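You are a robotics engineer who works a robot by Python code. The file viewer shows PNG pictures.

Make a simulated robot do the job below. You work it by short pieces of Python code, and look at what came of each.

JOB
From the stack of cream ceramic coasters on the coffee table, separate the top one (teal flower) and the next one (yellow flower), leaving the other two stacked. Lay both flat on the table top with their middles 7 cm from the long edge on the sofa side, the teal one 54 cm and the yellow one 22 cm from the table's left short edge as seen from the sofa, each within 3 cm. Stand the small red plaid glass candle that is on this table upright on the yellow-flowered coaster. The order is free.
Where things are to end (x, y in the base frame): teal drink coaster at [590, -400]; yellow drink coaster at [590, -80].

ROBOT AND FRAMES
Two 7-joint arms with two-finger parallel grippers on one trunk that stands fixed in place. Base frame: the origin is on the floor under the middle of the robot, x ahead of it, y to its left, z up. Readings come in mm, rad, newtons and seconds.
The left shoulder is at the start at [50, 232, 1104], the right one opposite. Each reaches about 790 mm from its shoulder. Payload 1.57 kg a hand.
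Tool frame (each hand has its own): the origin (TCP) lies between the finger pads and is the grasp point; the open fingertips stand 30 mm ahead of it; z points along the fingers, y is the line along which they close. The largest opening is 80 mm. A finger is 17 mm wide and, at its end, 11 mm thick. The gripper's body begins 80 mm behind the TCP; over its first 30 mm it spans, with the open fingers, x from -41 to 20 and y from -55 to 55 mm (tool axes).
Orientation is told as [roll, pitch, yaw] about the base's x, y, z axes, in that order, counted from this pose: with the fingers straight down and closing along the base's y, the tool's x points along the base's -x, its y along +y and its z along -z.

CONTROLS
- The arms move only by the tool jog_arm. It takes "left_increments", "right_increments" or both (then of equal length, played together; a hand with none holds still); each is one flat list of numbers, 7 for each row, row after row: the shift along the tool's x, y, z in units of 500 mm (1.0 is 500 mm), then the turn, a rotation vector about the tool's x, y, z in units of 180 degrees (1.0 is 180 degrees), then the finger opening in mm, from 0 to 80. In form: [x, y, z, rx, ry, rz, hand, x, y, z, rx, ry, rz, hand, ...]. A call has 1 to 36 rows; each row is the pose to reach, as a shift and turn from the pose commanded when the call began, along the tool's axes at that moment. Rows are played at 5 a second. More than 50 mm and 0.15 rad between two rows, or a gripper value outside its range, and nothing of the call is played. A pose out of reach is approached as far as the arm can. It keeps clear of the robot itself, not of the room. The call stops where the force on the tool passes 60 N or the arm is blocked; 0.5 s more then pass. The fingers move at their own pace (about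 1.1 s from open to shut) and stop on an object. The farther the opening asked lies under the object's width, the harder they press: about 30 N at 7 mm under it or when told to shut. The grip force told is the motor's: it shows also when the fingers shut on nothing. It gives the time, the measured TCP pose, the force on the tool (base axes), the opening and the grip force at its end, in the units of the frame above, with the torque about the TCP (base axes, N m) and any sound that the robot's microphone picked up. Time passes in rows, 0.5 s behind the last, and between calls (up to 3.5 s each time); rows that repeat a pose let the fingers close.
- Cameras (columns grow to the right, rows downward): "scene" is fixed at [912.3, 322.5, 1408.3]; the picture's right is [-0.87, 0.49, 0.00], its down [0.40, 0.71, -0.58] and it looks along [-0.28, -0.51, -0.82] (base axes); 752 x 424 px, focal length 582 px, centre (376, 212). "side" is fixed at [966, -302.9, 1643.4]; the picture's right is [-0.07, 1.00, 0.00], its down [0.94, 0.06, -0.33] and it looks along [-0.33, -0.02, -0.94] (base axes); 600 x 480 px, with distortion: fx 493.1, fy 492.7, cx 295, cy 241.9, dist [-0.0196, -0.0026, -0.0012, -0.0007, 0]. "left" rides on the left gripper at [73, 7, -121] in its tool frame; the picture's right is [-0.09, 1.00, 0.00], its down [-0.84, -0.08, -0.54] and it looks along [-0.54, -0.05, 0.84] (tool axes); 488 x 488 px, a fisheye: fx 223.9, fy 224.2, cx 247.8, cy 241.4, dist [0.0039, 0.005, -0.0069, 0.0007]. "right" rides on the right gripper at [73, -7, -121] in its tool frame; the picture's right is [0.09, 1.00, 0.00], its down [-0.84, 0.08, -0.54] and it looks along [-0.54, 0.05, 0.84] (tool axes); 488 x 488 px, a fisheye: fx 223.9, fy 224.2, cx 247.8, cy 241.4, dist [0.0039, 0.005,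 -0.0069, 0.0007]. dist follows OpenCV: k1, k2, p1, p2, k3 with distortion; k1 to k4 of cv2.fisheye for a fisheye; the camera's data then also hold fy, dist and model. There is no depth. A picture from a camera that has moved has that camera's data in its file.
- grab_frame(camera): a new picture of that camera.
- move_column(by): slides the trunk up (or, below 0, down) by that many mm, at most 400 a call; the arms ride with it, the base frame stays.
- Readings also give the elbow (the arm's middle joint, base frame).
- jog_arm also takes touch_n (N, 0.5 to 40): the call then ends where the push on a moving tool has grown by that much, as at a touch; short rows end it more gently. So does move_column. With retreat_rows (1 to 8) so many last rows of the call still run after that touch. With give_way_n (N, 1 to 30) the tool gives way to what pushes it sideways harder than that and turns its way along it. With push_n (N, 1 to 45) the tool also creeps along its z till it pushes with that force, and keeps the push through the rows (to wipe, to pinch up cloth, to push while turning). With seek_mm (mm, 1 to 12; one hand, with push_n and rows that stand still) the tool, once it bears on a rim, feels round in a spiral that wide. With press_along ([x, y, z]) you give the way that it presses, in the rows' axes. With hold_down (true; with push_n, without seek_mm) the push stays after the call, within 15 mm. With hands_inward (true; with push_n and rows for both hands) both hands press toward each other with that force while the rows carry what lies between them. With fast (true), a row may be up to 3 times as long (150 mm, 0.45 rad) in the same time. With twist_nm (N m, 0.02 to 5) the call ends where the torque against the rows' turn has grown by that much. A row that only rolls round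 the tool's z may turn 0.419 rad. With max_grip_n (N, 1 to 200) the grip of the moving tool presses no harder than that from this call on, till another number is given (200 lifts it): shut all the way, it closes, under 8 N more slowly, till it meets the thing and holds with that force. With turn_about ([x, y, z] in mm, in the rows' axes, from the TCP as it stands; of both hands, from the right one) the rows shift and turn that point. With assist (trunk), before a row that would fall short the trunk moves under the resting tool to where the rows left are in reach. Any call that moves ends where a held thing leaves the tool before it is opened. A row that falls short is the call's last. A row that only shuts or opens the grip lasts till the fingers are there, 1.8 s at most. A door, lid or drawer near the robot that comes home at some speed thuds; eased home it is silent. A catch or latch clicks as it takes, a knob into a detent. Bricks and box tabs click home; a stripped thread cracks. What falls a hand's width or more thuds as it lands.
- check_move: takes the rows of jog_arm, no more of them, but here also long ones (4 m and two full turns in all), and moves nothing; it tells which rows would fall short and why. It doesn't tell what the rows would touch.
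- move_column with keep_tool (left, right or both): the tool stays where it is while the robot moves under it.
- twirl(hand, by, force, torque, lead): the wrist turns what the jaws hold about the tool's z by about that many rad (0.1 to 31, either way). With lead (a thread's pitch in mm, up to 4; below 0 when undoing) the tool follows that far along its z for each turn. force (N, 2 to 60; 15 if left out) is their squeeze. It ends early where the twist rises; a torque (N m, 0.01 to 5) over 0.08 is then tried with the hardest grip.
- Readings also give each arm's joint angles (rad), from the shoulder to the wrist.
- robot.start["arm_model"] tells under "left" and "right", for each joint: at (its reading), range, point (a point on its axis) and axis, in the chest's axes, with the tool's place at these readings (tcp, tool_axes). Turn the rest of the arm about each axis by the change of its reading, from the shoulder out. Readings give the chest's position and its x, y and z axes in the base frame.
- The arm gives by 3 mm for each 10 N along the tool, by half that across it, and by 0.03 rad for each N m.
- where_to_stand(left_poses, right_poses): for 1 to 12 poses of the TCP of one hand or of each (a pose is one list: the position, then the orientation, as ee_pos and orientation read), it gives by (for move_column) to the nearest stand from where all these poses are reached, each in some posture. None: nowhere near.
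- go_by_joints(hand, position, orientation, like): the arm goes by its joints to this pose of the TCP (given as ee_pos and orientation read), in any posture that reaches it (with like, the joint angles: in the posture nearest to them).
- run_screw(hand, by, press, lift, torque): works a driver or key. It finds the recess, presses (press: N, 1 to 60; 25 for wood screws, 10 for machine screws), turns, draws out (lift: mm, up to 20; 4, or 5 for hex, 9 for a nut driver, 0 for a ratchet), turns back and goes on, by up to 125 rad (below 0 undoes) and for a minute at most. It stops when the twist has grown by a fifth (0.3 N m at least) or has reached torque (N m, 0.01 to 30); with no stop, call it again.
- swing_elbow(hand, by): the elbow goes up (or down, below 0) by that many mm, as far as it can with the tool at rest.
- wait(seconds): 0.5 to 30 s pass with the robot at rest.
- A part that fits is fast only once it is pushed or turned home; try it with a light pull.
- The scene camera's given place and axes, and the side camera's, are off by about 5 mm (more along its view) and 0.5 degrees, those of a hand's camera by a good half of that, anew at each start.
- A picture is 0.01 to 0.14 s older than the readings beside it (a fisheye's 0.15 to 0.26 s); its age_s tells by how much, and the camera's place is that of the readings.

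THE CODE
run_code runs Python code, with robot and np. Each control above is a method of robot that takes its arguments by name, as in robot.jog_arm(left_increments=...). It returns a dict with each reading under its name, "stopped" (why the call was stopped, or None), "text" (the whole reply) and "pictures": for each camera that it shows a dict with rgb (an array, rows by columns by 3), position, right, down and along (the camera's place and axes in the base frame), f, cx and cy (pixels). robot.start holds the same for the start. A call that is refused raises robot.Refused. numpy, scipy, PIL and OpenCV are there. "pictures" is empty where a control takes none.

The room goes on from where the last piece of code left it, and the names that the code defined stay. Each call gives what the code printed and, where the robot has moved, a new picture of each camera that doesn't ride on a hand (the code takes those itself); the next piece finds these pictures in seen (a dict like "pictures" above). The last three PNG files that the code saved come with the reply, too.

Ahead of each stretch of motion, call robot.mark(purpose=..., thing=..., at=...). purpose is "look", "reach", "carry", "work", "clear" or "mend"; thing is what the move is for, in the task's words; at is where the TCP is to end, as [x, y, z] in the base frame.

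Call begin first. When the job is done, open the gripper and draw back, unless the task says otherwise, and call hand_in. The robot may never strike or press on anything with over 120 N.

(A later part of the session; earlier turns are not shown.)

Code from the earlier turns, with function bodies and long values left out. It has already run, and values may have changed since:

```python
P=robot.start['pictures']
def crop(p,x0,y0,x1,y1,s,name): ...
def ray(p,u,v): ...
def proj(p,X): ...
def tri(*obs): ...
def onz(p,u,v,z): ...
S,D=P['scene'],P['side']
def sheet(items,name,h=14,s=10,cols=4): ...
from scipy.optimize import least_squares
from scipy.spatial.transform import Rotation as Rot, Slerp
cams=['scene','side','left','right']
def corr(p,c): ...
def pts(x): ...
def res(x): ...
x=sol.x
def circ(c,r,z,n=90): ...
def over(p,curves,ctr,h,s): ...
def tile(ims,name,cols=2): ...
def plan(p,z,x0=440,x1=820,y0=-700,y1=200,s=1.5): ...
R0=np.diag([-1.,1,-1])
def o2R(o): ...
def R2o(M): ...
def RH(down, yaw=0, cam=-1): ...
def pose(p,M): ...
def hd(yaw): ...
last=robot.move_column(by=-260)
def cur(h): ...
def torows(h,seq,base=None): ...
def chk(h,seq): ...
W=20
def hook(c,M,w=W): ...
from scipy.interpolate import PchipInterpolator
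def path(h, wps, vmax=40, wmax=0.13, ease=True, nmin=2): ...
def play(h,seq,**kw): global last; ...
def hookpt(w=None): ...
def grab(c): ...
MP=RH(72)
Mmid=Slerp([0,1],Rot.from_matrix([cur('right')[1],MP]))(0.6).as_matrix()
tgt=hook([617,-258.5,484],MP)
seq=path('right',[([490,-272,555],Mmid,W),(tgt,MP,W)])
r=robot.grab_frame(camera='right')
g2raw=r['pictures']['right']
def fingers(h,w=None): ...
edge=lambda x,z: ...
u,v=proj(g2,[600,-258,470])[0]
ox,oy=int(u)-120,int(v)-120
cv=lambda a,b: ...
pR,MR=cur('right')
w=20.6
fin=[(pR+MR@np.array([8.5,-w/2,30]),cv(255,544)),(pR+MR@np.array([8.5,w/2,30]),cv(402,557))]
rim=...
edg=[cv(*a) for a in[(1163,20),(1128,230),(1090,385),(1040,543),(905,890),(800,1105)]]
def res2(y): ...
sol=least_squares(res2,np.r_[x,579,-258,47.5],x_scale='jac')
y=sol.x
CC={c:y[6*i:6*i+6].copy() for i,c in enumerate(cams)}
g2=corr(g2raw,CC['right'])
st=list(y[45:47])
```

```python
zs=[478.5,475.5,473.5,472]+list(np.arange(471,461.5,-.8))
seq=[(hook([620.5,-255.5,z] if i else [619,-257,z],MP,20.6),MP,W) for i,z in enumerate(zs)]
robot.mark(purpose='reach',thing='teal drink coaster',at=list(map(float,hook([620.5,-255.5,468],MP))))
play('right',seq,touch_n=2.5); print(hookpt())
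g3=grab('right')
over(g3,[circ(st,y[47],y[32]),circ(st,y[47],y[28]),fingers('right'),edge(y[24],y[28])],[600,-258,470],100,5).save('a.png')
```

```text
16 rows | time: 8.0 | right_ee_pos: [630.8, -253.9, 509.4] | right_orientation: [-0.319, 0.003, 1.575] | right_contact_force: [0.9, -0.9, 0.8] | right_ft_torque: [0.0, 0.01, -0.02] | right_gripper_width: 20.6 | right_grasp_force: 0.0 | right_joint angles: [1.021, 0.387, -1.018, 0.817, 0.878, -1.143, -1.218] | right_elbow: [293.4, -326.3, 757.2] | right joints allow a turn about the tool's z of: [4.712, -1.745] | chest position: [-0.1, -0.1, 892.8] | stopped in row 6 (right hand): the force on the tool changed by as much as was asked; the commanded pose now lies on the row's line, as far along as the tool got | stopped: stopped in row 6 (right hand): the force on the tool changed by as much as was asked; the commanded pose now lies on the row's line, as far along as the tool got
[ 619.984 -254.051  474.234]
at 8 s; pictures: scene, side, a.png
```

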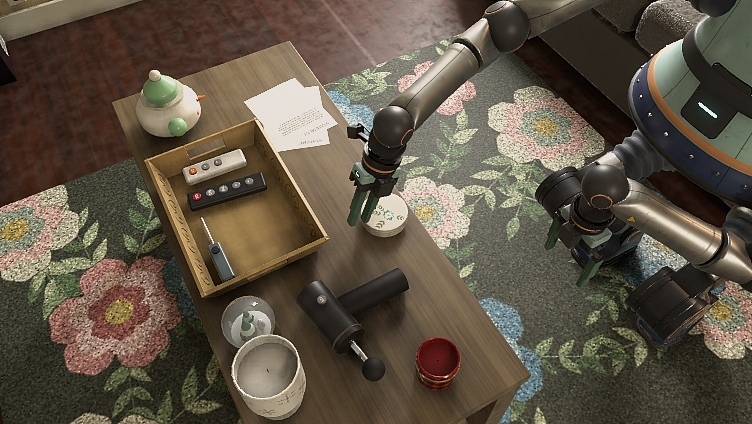

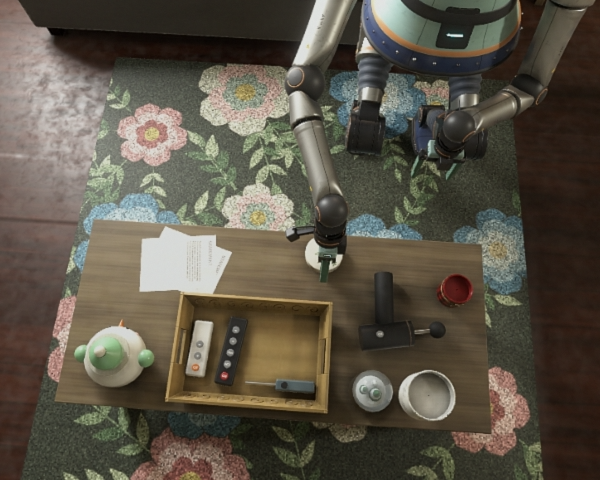

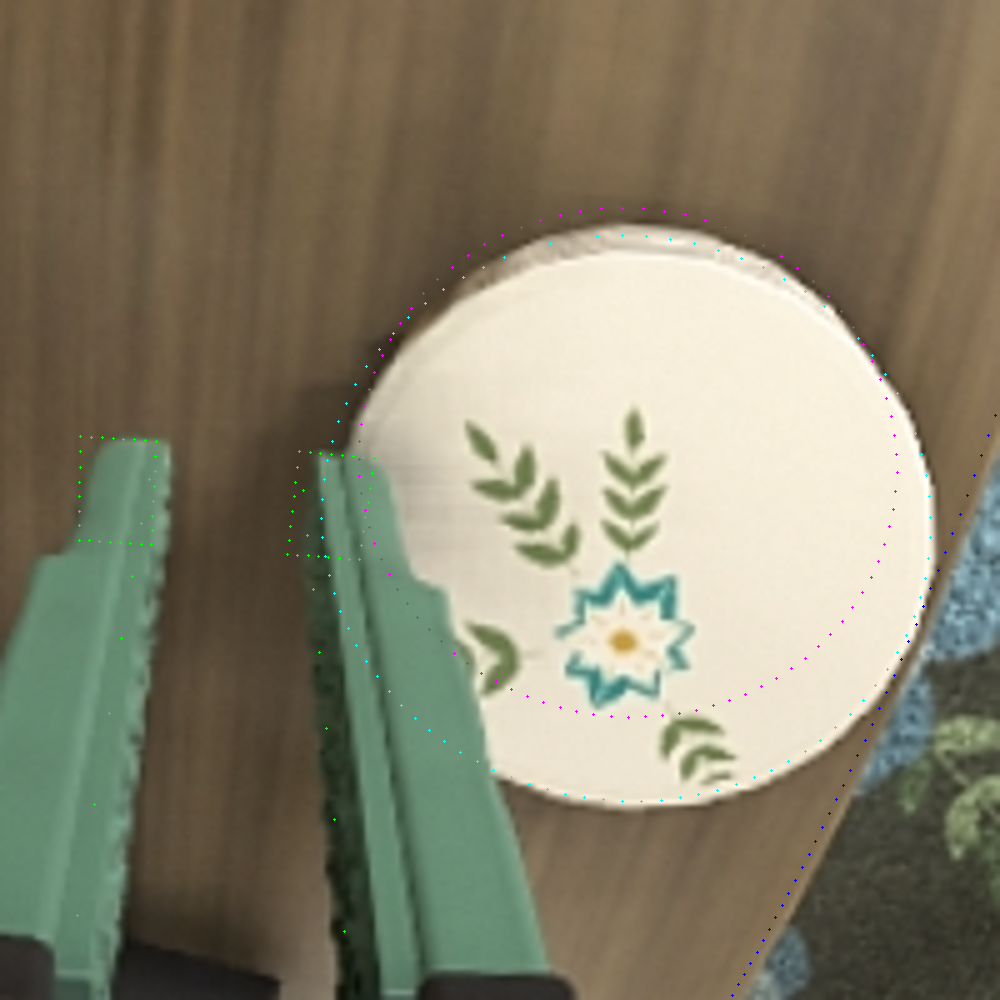

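```python
def camtcp(g,h='right'):
    # TCP pose from an uncorrected hand picture
    C0=np.stack([P[h]['right'],P[h]['down'],P[h]['along']],1); M0=o2R(robot.start[h+'_orientation']); t=M0.T@(P[h]['position']-np.array(robot.start[h+'_ee_pos']))
    C=np.stack([g['right'],g['down'],g['along']],1); M=Rot.from_matrix(C@C0.T@M0).as_matrix()
    return g['position']-M@t,M
g3raw=robot.grab_frame(camera='right')['pictures']['right']
for g in(g2raw,g3raw):
    p,M=camtcp(g); print(p,R2o(M),p+M@np.array([0,21.3,30]))
def rel(h,steps,M,**kw):
    # steps: (shift in base axes, opening) from the commanded pose, whose attitude is M
    global last
    inc=[]
    for d,w in steps: inc+=list(M.T@np.array(d,float)/500)+[0,0,0,w]
    last=robot.jog_arm(**{h+'_increments':[float(a) for a in inc]},**kw); show(h); return last
def show(h):
    o='left' if h=='right' else 'right'
    print(' | '.join(l for l in last['text'].split('\n') if not l.startswith(o+'_') and not l.startswith('chest axes') and not l.startswith('trunk')))
rel('right',[([0,0,-1],W)]*4,MP); print(hookpt())
g4raw=robot.grab_frame(camera='right')['pictures']['right']
p,M=camtcp(g4raw); print(p,R2o(M),p+M@np.array([0,21.3,30]))
```

```text
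[ 629.147 -256.664  517.812] [-0.312 -0.002  1.568] [ 618.075 -256.556  482.725]
[ 630.256 -251.299  507.72 ] [-0.315  0.001  1.571] [ 619.314 -251.323  472.592]
time: 8.8 | right_ee_pos: [630.7, -254.2, 509.3] | right_orientation: [-0.319, 0.002, 1.571] | right_contact_force: [0.7, 0.1, 2.5] | right_mean force: [-0.2, 0.68, 3.13] | right_ft_torque: [0.0, 0.04, -0.05] | right_gripper_width: 19.9 | right_grasp_force: 0.0 | right_joint angles: [1.018, 0.387, -1.018, 0.817, 0.88, -1.141, -1.218] | right_elbow: [291.2, -329.5, 755.9] | right joints allow a turn about the tool's z of: [4.712, -1.745] | chest position: [-0.3, 0.0, 892.8]
[ 620.215 -254.272  474.243]
[ 630.226 -251.572  507.51 ] [-0.317 -0.001  1.571] [ 619.337 -251.531  472.365]
at 9 s; pictures: scene, side
```

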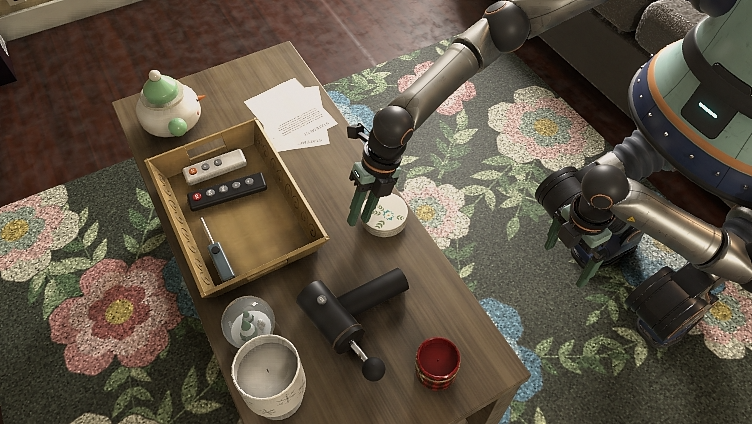

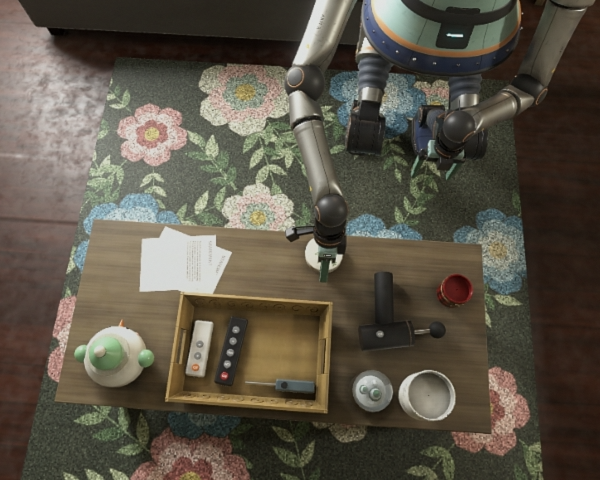

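```python
robot.mark(purpose='work',thing='teal drink coaster',at=[606,-255,505])
dz=-2.7
steps=[([1,0,3],W),([7,0,3.5],W),([13,0,3],W),([15,0,0],W),([14,0,dz],W)]+[([a,0,dz],W) for a in(11,7.5,3,-2,-7,-12,-17,-21,-24,-25)]
rel('right',steps,MP); print(hookpt())
g5=grab('right')
over(g5,[circ(st,47.3,467),circ([546,-255],47.3,473),fingers('right'),edge(521,449)],[570,-258,470],100,5).save('a.png')
tile([over(corr(seen[c],CC[c]),[],[560,-255,465],45,7) for c in('scene','side')],'b.png')
```

```text
time: 12.2 | right_ee_pos: [604.5, -255.5, 507.2] | right_orientation: [-0.318, 0.002, 1.573] | right_contact_force: [0.2, 0.3, 0.7] | right_ft_torque: [-0.02, -0.02, 0.02] | right_gripper_width: 20.3 | right_grasp_force: 0.1 | right_joint angles: [0.944, 0.482, -1.014, 1.026, 0.848, -1.183, -1.121] | right_elbow: [274.7, -351.1, 741.6] | right joints allow a turn about the tool's z of: [4.887, -1.92] | chest position: [-0.1, -0.1, 892.8]
[ 593.791 -255.594  472.091]
at 12 s; pictures: scene, side, a.png, b.png
```

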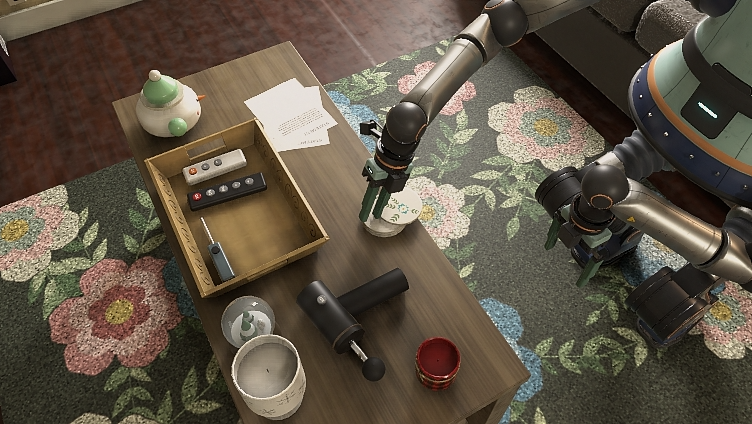

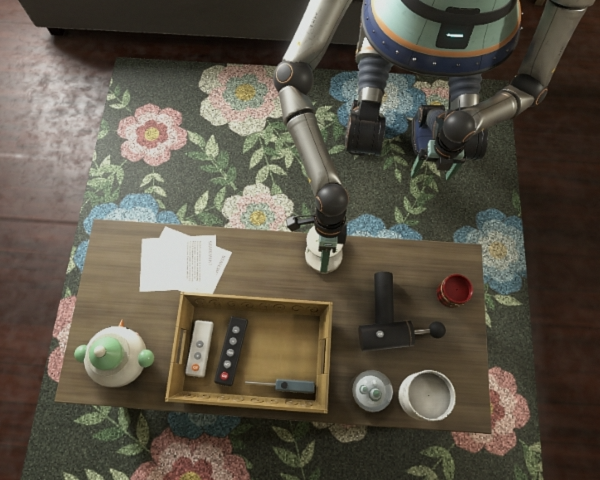

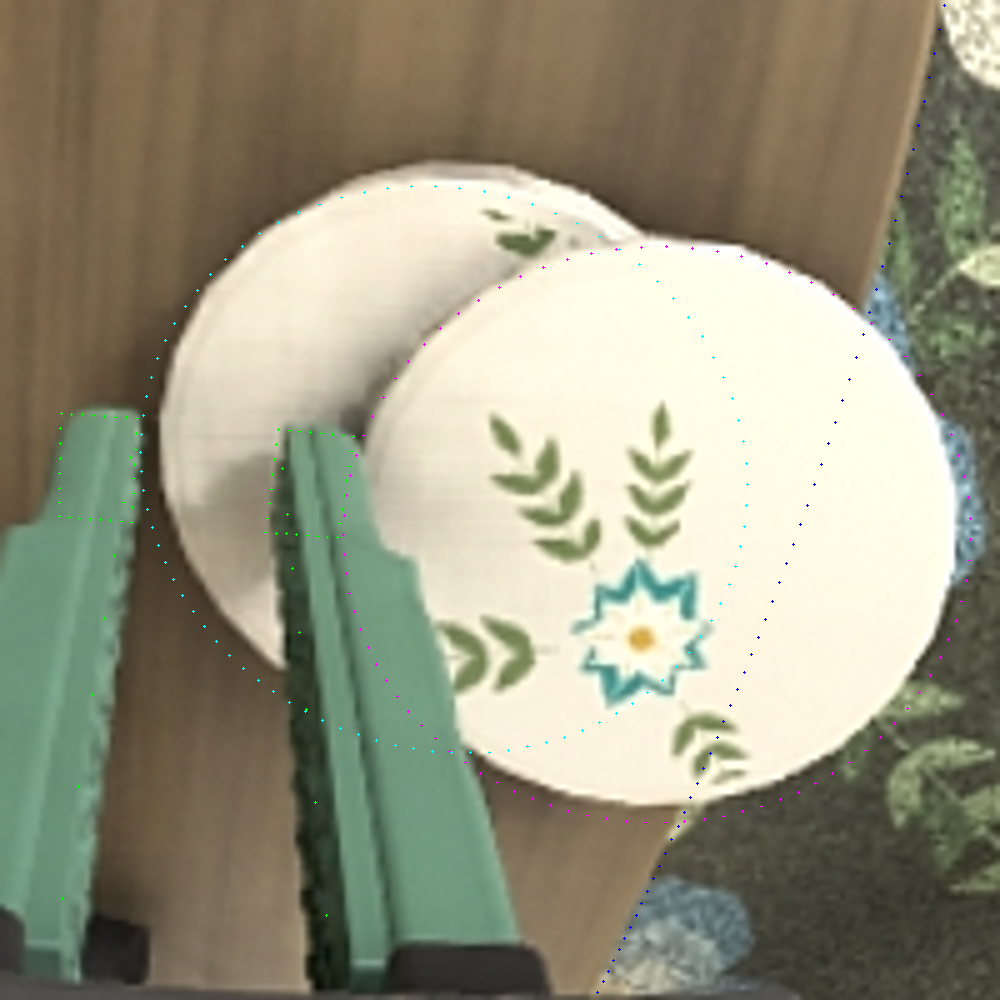

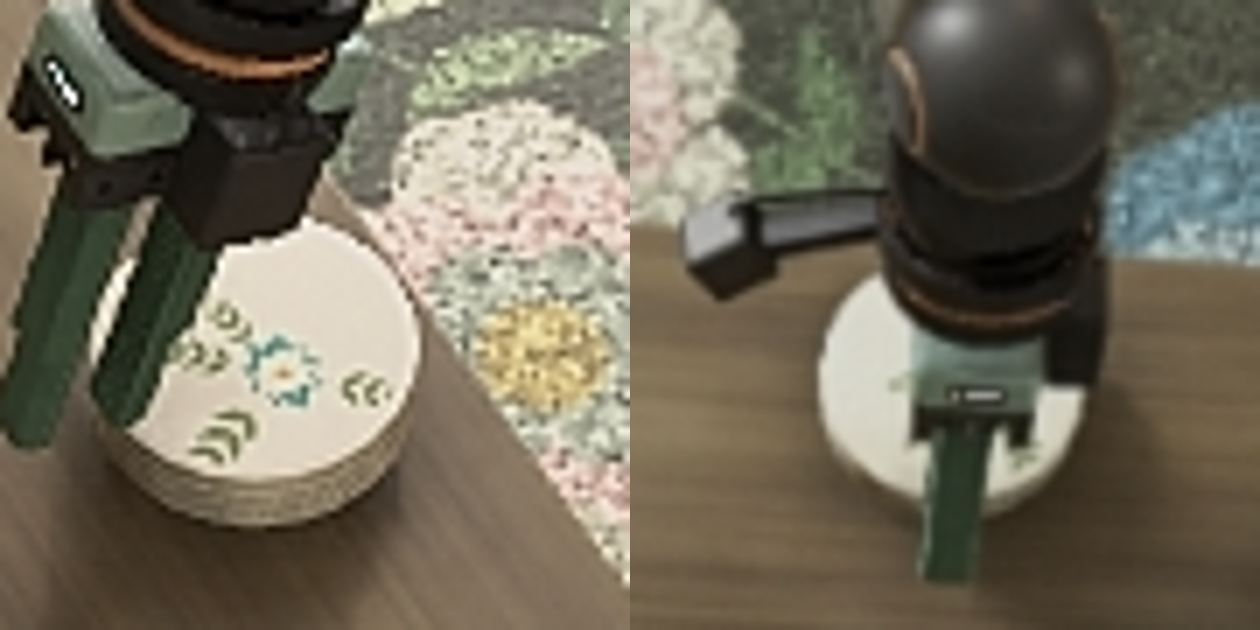

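```python
meas=cur
def meas(h): return np.array(last[h+'_ee_pos'],float),o2R(last[h+'_orientation'])
cmd={'right':(np.array([605.3,-255.2,506.0]),o2R([-0.318,0.002,1.572])),'left':(np.array([347.2,15.7,501.7]),R0.copy())}
pull1=cmd['right']
def cur(h): return cmd[h]
def hookpt(w=None):
    p,M=meas('right'); w=last['right_gripper_width'] if w is None else w
    return p+M@np.array([0,w/2+11,30])
def play(h,seq,**kw):
    global last
    last=robot.jog_arm(**{h+'_increments':torows(h,seq)},**kw); print(len(seq),'rows',end=' '); show(h)
    cmd[h]=(np.array(seq[-1][0],float),seq[-1][1]) if last['stopped'] is None else (meas(h)[0],seq[-1][1])
    print('cmd',cmd[h][0],R2o(cmd[h][1]))
    return last
tile([over(corr(seen[c],CC[c]),[circ([545,-255],47.3,468),circ(st,47.3,442.3)],[560,-255,465],45,7) for c in('scene','side')],'b.png')
H=RH(0)
wps=[(hook([597,-255.3,484],RH(70)),RH(70),W),(hook([548,-256,498],RH(42)),RH(42),W),(hook([490,-257,482],RH(15)),RH(15),W),([452,-257,470.5],H,W)]
seq=path('right',wps); print(chk('right',seq))
for p,M,w in seq: print(p+M@np.array([0,21,30]),p+M@np.array([0,10,30]))
robot.mark(purpose='reach',thing='teal drink coaster',at=[452,-257,470.5])
play('right',seq)
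g6=grab('right')
over(g6,[circ([545,-257],47.3,473.5),circ(st,47.3,449.5),fingers('right'),edge(521,449.5)],[500,-257,470],90,6).save('a.png')
crop(g6,0,0,488,488,2,'c.png')
```

```text
every row is in reach
[ 597.465 -255.333  485.047] [ 607.733 -255.333  488.994]
[ 593.907 -255.507  490.326] [ 603.682 -255.507  495.37 ]
[ 578.702 -255.685  494.646] [ 587.698 -255.685  500.977]
[ 559.113 -255.864  497.094] [ 567.161 -255.864  504.593]
[ 542.151 -256.098  498.094] [ 549.101 -256.098  506.62 ]
[ 522.785 -256.461  495.52 ] [ 528.508 -256.461  504.914]
[ 503.62  -256.819  489.899] [ 508.009 -256.819  499.985]
[ 490.635 -256.999  482.654] [ 493.607 -256.999  493.245]
[ 484.516 -257.     469.851] [ 486.016 -257.     480.749]
[ 482.21  -257.     455.929] [ 482.662 -257.     466.919]
[ 482.  -257.   449.5] [ 482.  -257.   460.5]
11 rows time: 14.8 | right_ee_pos: [452.3, -254.6, 470.7] | right_orientation: [-1.573, -0.004, 1.575] | right_contact_force: [-0.1, 0.1, -0.3] | right_ft_torque: [0.0, -0.01, -0.02] | right_gripper_width: 20.3 | right_grasp_force: 0.0 | right_joint angles: [-0.007, 0.625, -0.862, 1.419, -1.71, -0.874, 0.833] | right_elbow: [61.6, -391.7, 645.8] | right joints allow a turn about the tool's z of: [2.094, -4.363] | chest position: [-0.1, -0.1, 892.5]
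cmd [ 452.  -257.   470.5] [-1.571  0.     1.571]
at 15 s; pictures: scene, side, b.png, a.png, c.png
```

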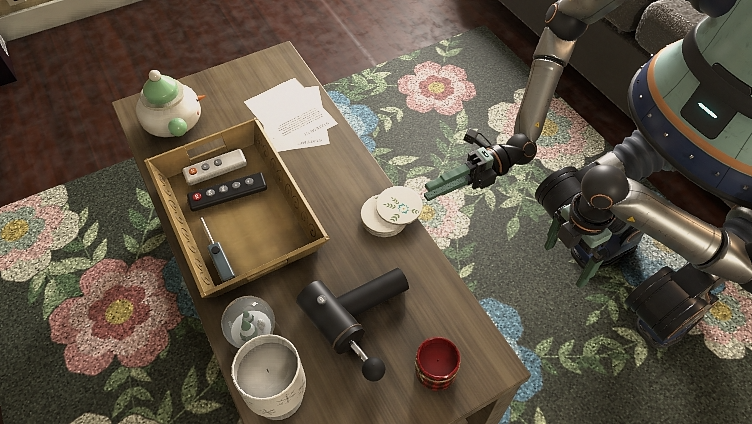

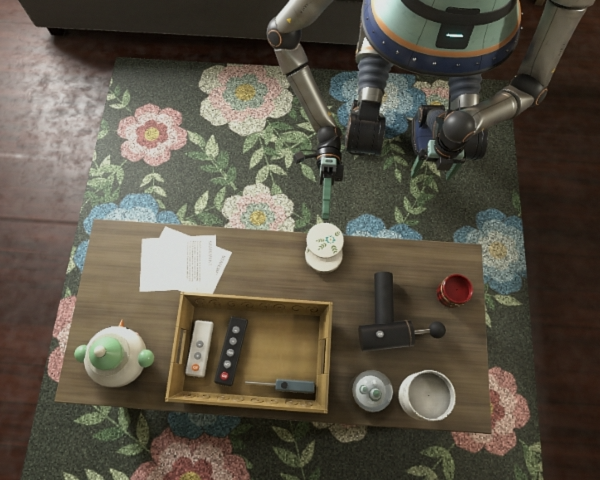

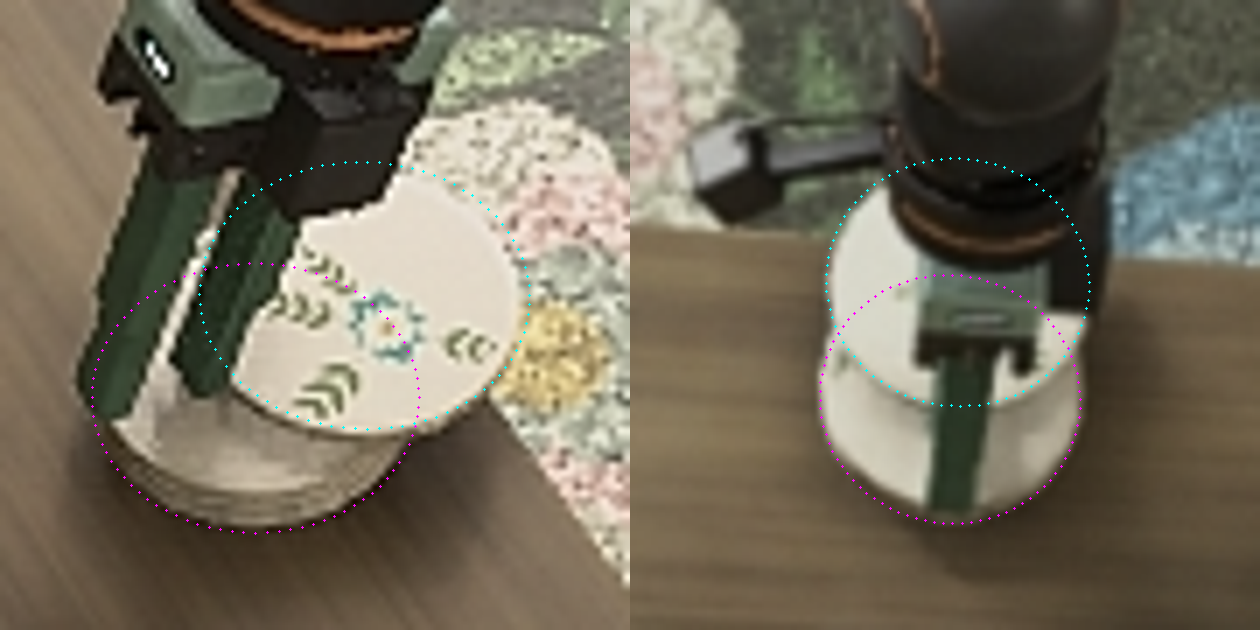

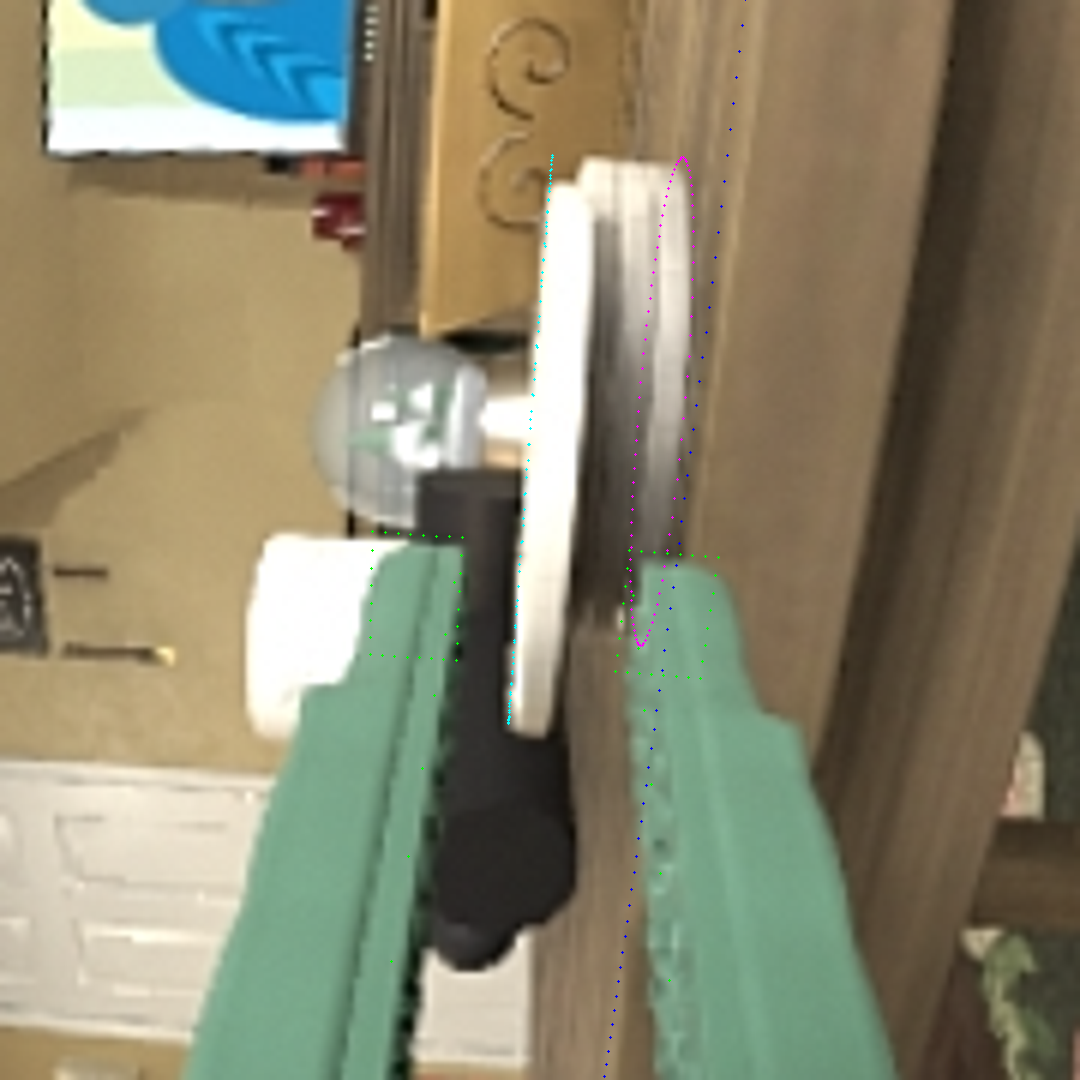

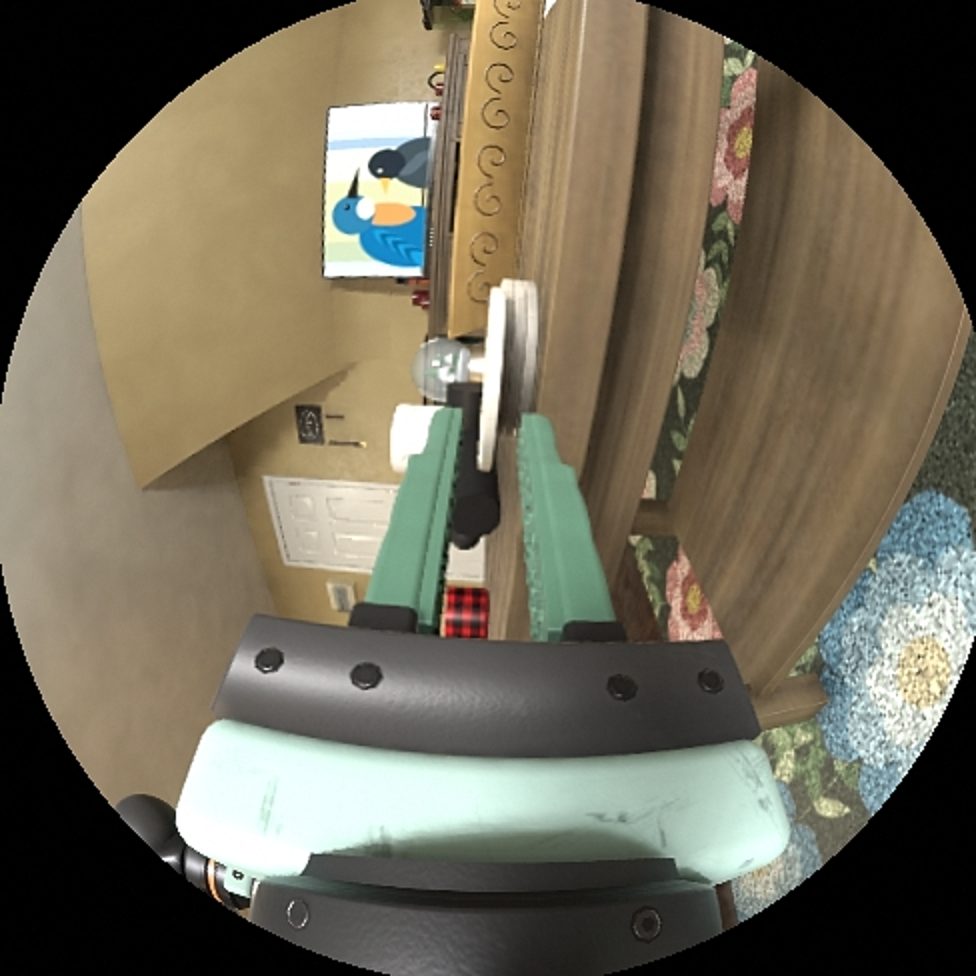

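```python
robot.mark(purpose='reach',thing='teal drink coaster',at=[488.5,-255.5,471])
seq=path('right',[([488.5,-255.5,471],H,W)],vmax=10)
seq+=[(seq[-1][0],H,0)]
play('right',seq)
g7=grab('right')
over(g7,[fingers('right'),edge(521,449)],[510,-257,470],90,6).save('a.png')
```

```text
6 rows time: 16.8 | right_ee_pos: [489.2, -255.2, 471.2] | right_orientation: [-1.573, -0.003, 1.575] | right_contact_force: [1.1, 0.3, 3.1] | right_ft_torque: [0.0, -0.1, 0.01] | right_gripper_width: 5.2 | right_grasp_force: 29.9 | right_joint angles: [0.091, 0.576, -0.862, 1.323, -1.707, -0.819, 0.853] | right_elbow: [85.8, -379.4, 640.0] | right joints allow a turn about the tool's z of: [2.094, -4.363] | chest position: [-0.2, -0.1, 892.5]
cmd [ 488.5 -255.5  471. ] [-1.571  0.     1.571]
at 17 s; pictures: scene, side, a.png
```

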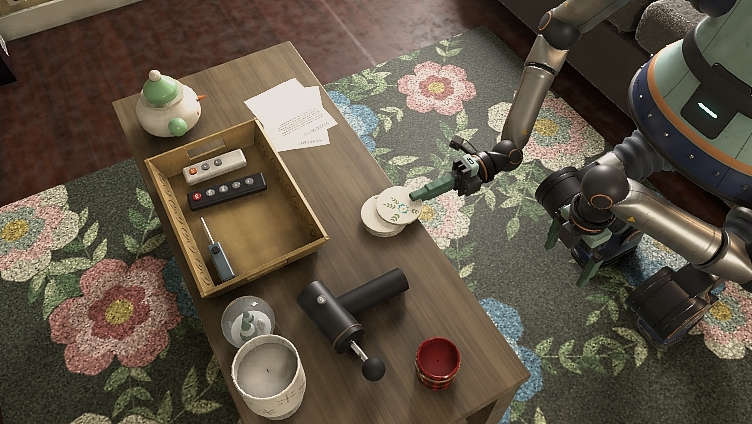

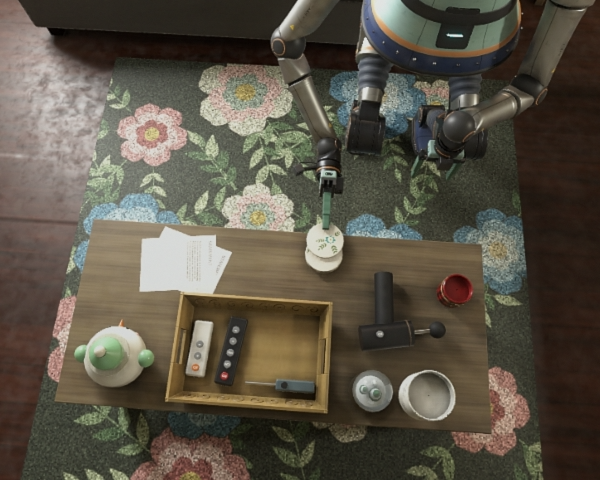

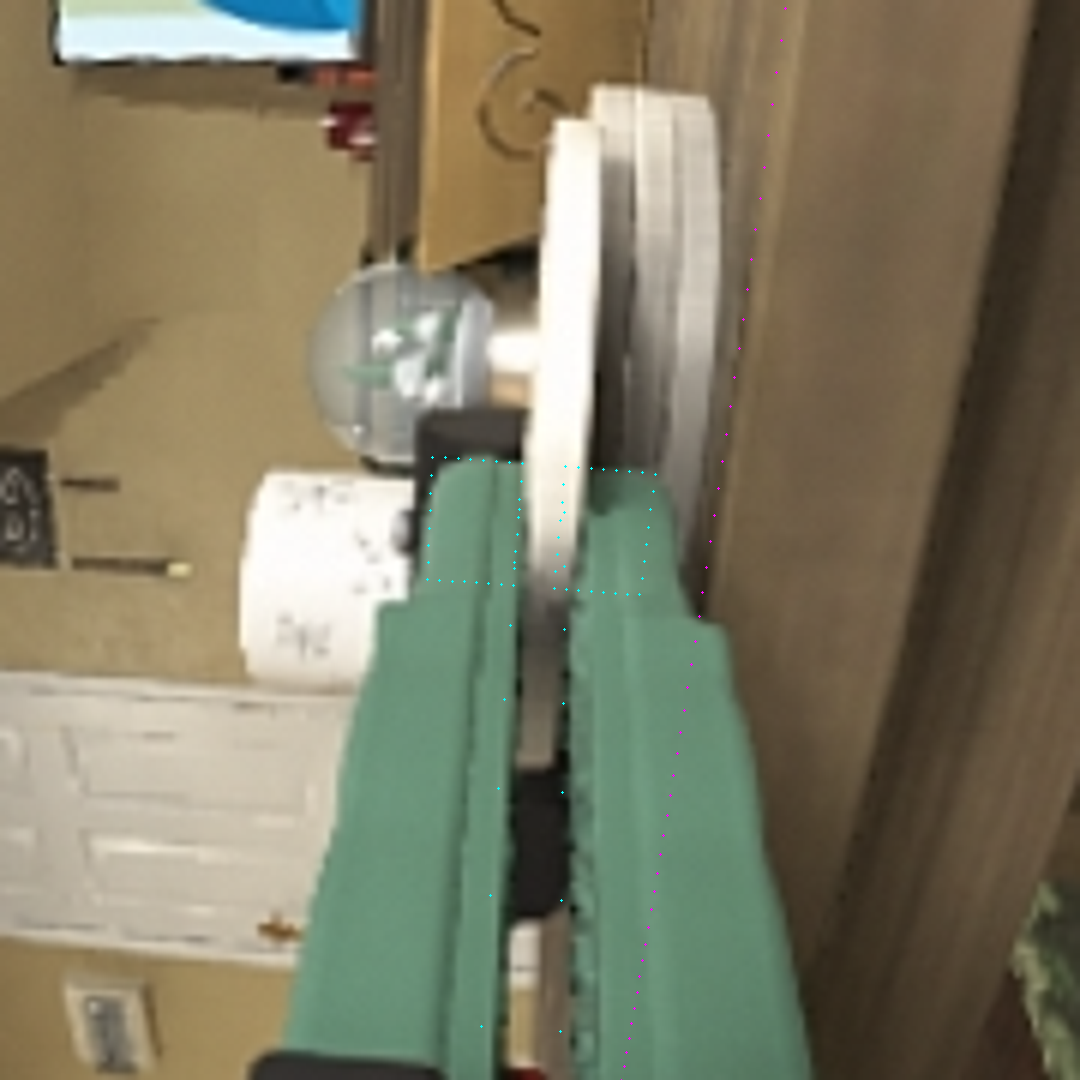

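```python
robot.mark(purpose='carry',thing='teal drink coaster',at=[485.5,-398,452.5])
seq=[(np.array(p,float),H,0) for p in([488.5,-255.5,474.5],[488,-257,481],[487,-268,487],[486,-292,489],[485.5,-322,489],[485.5,-351,486],[485.5,-376,478],[485.5,-392,469],[485.5,-397.5,462],[485.5,-398,459])]
print(chk('right',seq))
play('right',seq)
g8=grab('right')
over(g8,[fingers('right'),edge(521,449)],[510,-398,457],90,6).save('a.png')
```

```text
every row is in reach
10 rows time: 19.1 | right_ee_pos: [485.5, -398.8, 457.2] | right_orientation: [-1.571, -0.005, 1.575] | right_contact_force: [0.5, -0.3, -0.2] | right_ft_torque: [-0.03, 0.02, 0.03] | right_gripper_width: 5.2 | right_grasp_force: 29.5 | right_joint angles: [0.148, 0.784, -0.922, 1.082, -1.88, -0.86, 1.356] | right_elbow: [92.8, -427.6, 677.5] | right joints allow a turn about the tool's z of: [1.571, -4.712] | chest position: [-0.1, -0.2, 892.5]
cmd [ 485.5 -398.   459. ] [-1.571  0.     1.571]
at 19 s; pictures: scene, side, a.png
```

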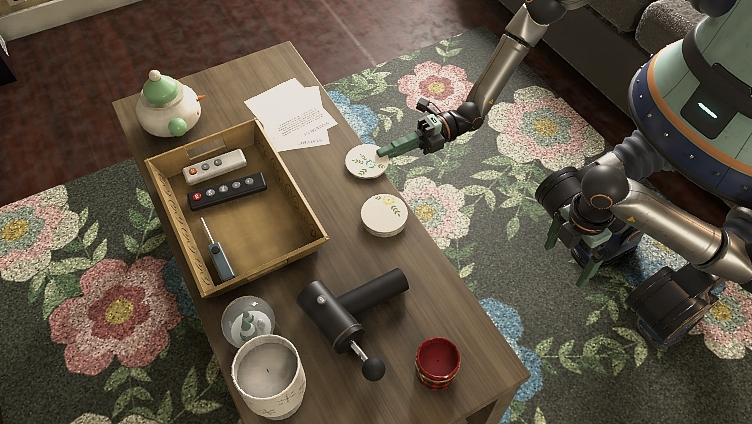

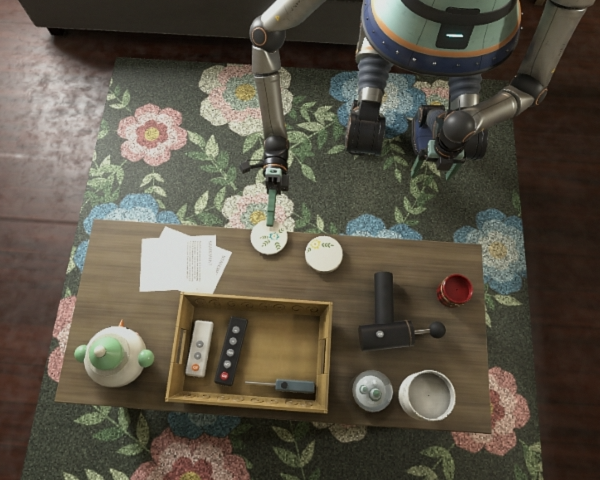

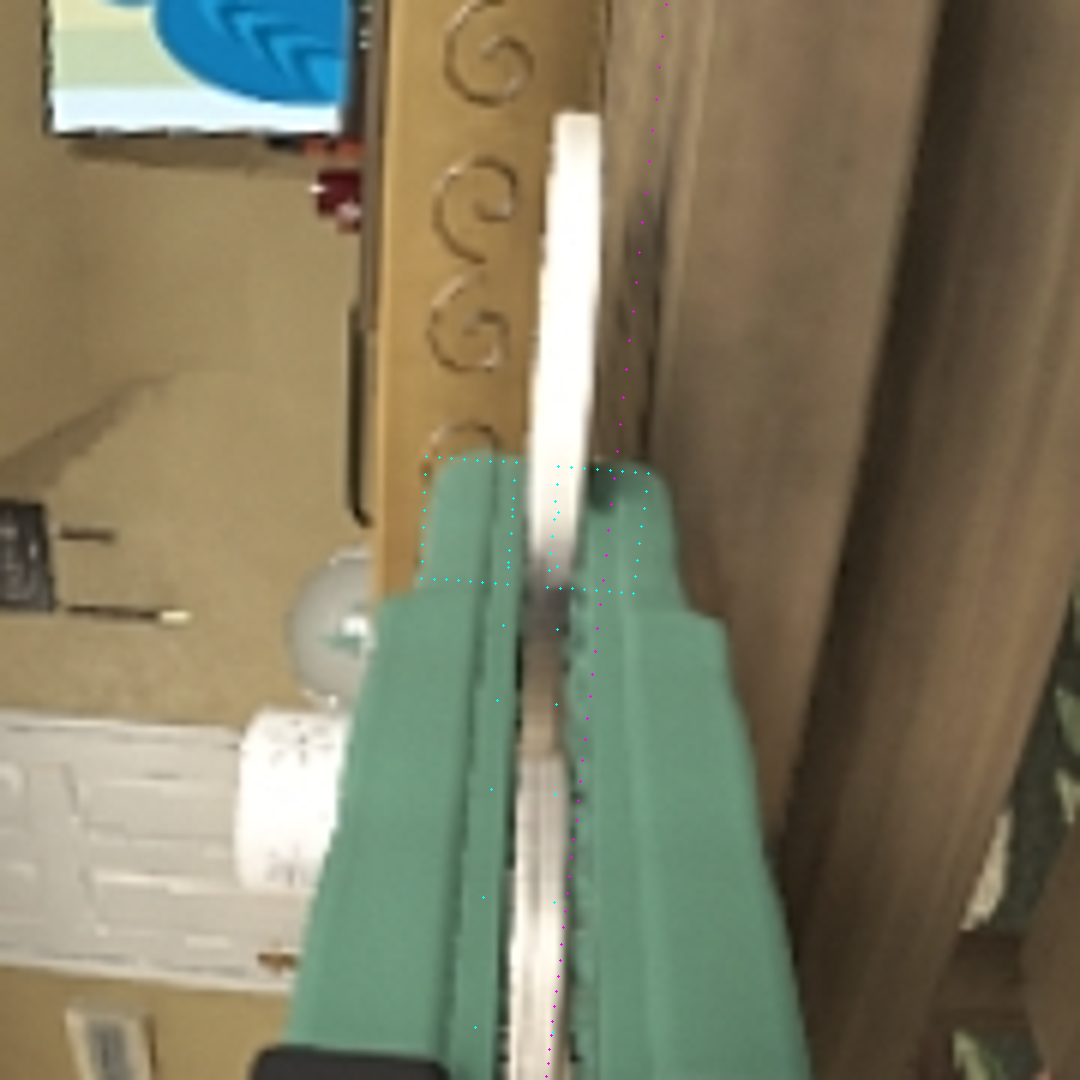

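```python
robot.mark(purpose='carry',thing='teal drink coaster',at=[485.5,-398,452.5])
seq=[(np.array([485.5,-398,z]),H,0) for z in(457.3,455.8,454.6,453.6,452.8,452,451.2,450.4,449.6,448.8)]
play('right',seq,touch_n=2.5)
g9=grab('right')
over(g9,[],[510,-398,453],90,6).save('a.png')
```

```text
10 rows time: 20.9 | right_ee_pos: [487.3, -397.1, 453.0] | right_orientation: [-1.576, -0.002, 1.576] | right_contact_force: [0.1, -0.5, -0.1] | right_ft_torque: [0.05, -0.06, -0.01] | right_gripper_width: 5.2 | right_grasp_force: 30.3 | right_joint angles: [0.161, 0.763, -0.932, 1.042, -1.897, -0.874, 1.377] | right_elbow: [99.1, -422.6, 674.7] | right joints allow a turn about the tool's z of: [1.571, -4.712] | chest position: [-0.1, -0.1, 892.5] | stopped in row 7 (right hand): the force on the tool changed by as much as was asked; the commanded pose now lies on the row's line, as far along as the tool got
cmd [ 487.3 -397.1  453. ] [-1.571  0.     1.571]
at 21 s; pictures: scene, side, a.png
```

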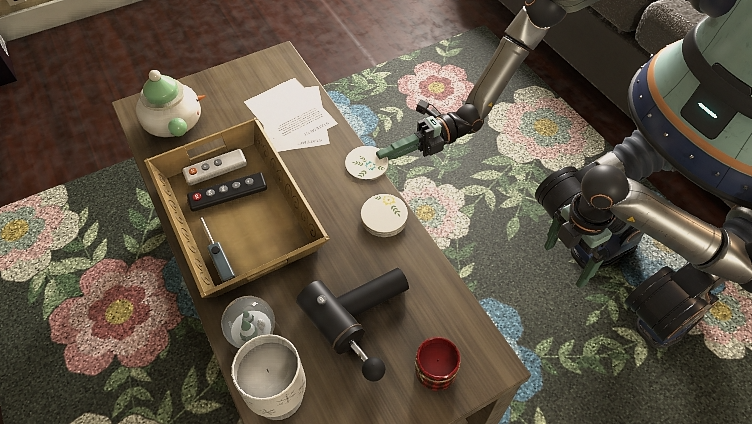

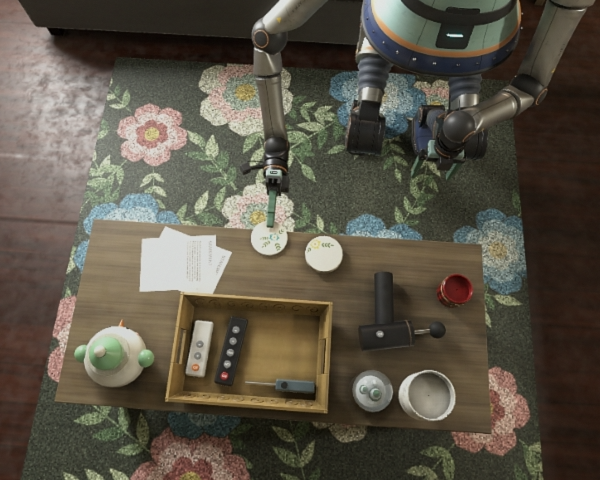

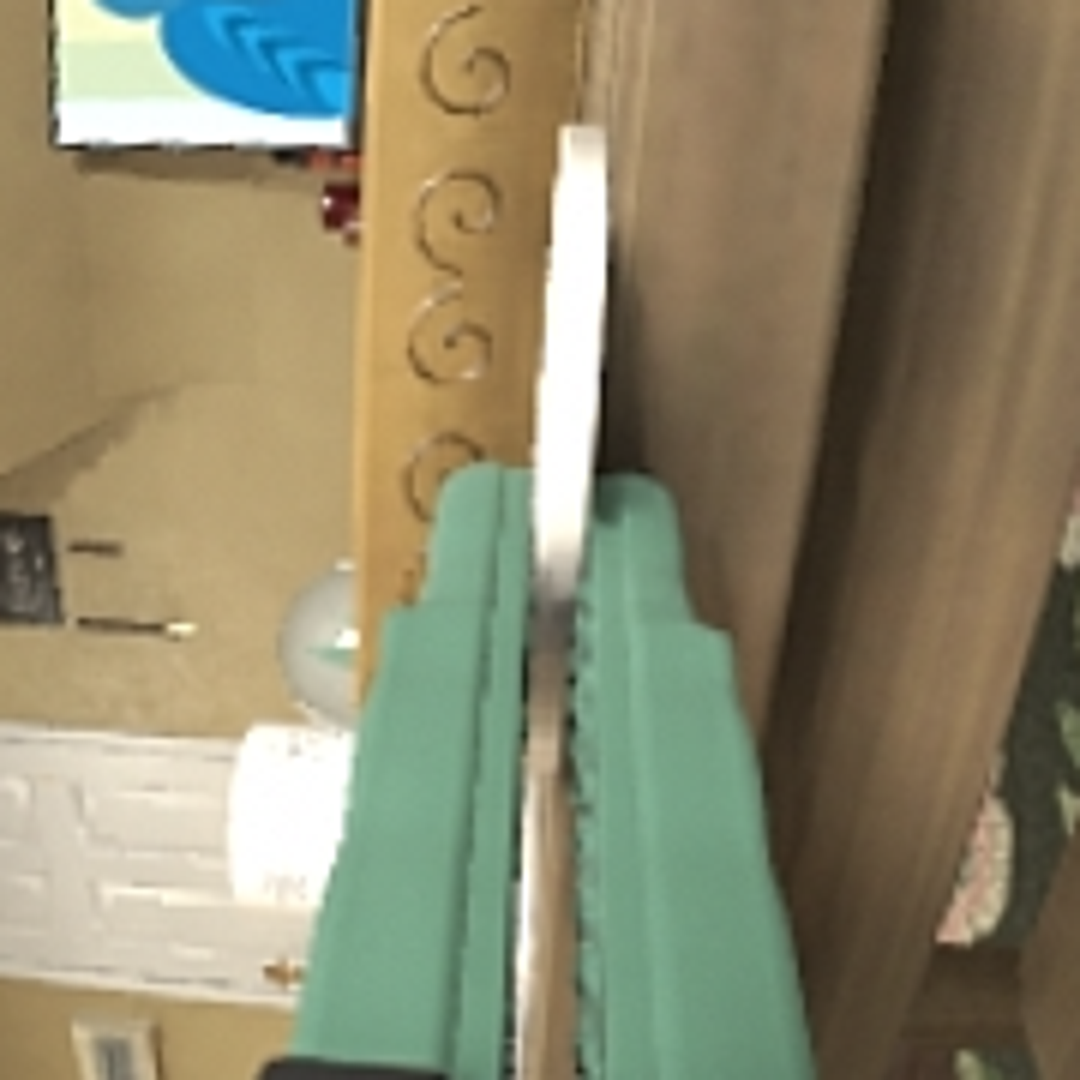

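```python
cmd['right']=(np.array([485.7,-398,452.8]),H)
robot.mark(purpose='clear',thing='teal drink coaster',at=[457,-398,453])
p0=cmd['right'][0]
M10=RH(10)
seq=[(p0,H,W),(np.array([478,-398,452.8]),H,W),(np.array([466,-398,452.8]),H,W),(np.array([457,-398,454]),H,W),
     (hook([485,-397.5,440],RH(3)),RH(3),W),(hook([485,-397.5,448],RH(7)),RH(7),W),(hook([487.5,-397.5,452],M10),M10,W)]
push=[(hook([a,-397.5,452],M10),M10,W) for a in(492,497,504,512,520,528,535,540,542.5)]
print(chk('right',seq+push))
play('right',seq); print(hookpt())
g10=grab('right')
over(g10,[],[500,-398,455],90,6).save('a.png')
```

```text
every row is in reach
7 rows time: 23.0 | right_ee_pos: [461.0, -398.4, 477.1] | right_orientation: [-1.403, -0.001, 1.569] | right_contact_force: [-0.2, -0.4, -0.2] | right_ft_torque: [0.01, 0.06, 0.02] | right_gripper_width: 20.2 | right_grasp_force: 0.0 | right_joint angles: [-0.007, 0.967, -0.81, 1.44, -1.585, -0.672, 1.068] | right_elbow: [63.0, -464.4, 711.9] | right joints allow a turn about the tool's z of: [1.92, -4.014] | chest position: [-0.1, -0.1, 892.5]
cmd [ 461.602 -397.5    477.89 ] [-1.396  0.     1.571]
[ 487.055 -398.421  451.286]
at 23 s; pictures: scene, side, a.png
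```

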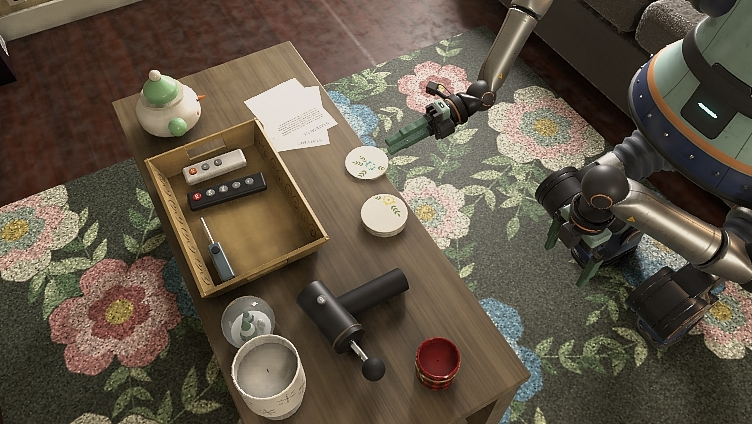

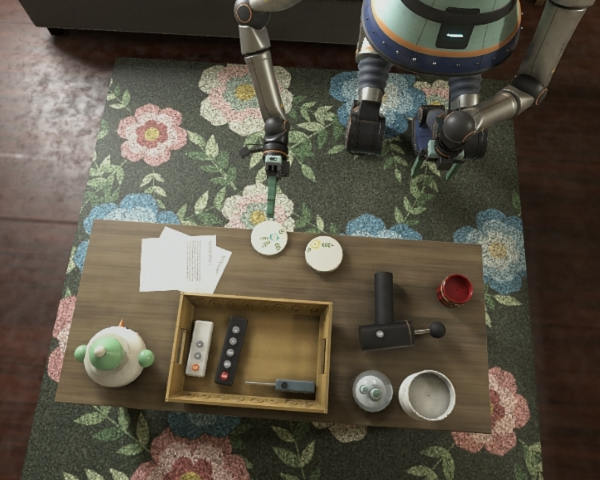

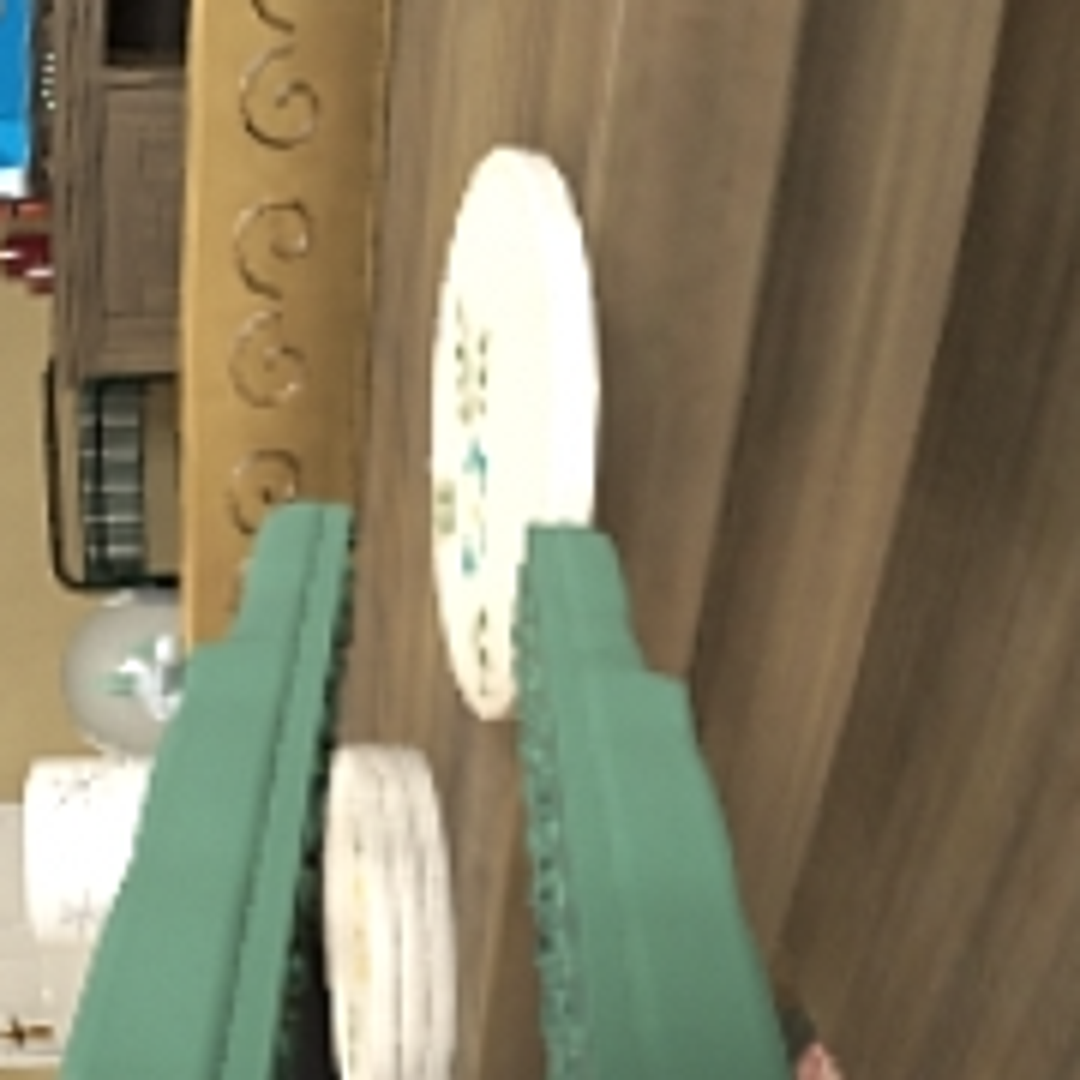

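```python
# hand camera fixed in the tool frame, from the fit in which the fingertips matched
Tc=MR.T@(g2['position']-pR); Rc=MR.T@np.stack([g2['right'],g2['down'],g2['along']],1)
def handcam(g,pm):
    q=dict(g); p,M=pm; q['position']=p+M@Tc; q['right'],q['down'],q['along']=(M@Rc).T; return q
h=handcam(g10,cmd['right'])
h['rgb']=(255*(np.asarray(h['rgb'])/255.)**2.5).astype(np.uint8)
over(h,[circ([541.7,-397],47.3,455.8,200),circ([541.7,-397],47.3,449.8,200),fingers('right'),edge(521,449.8)],[505,-405,455],55,10).save('a.png')
```

```text
at 23 s; pictures: a.png
```

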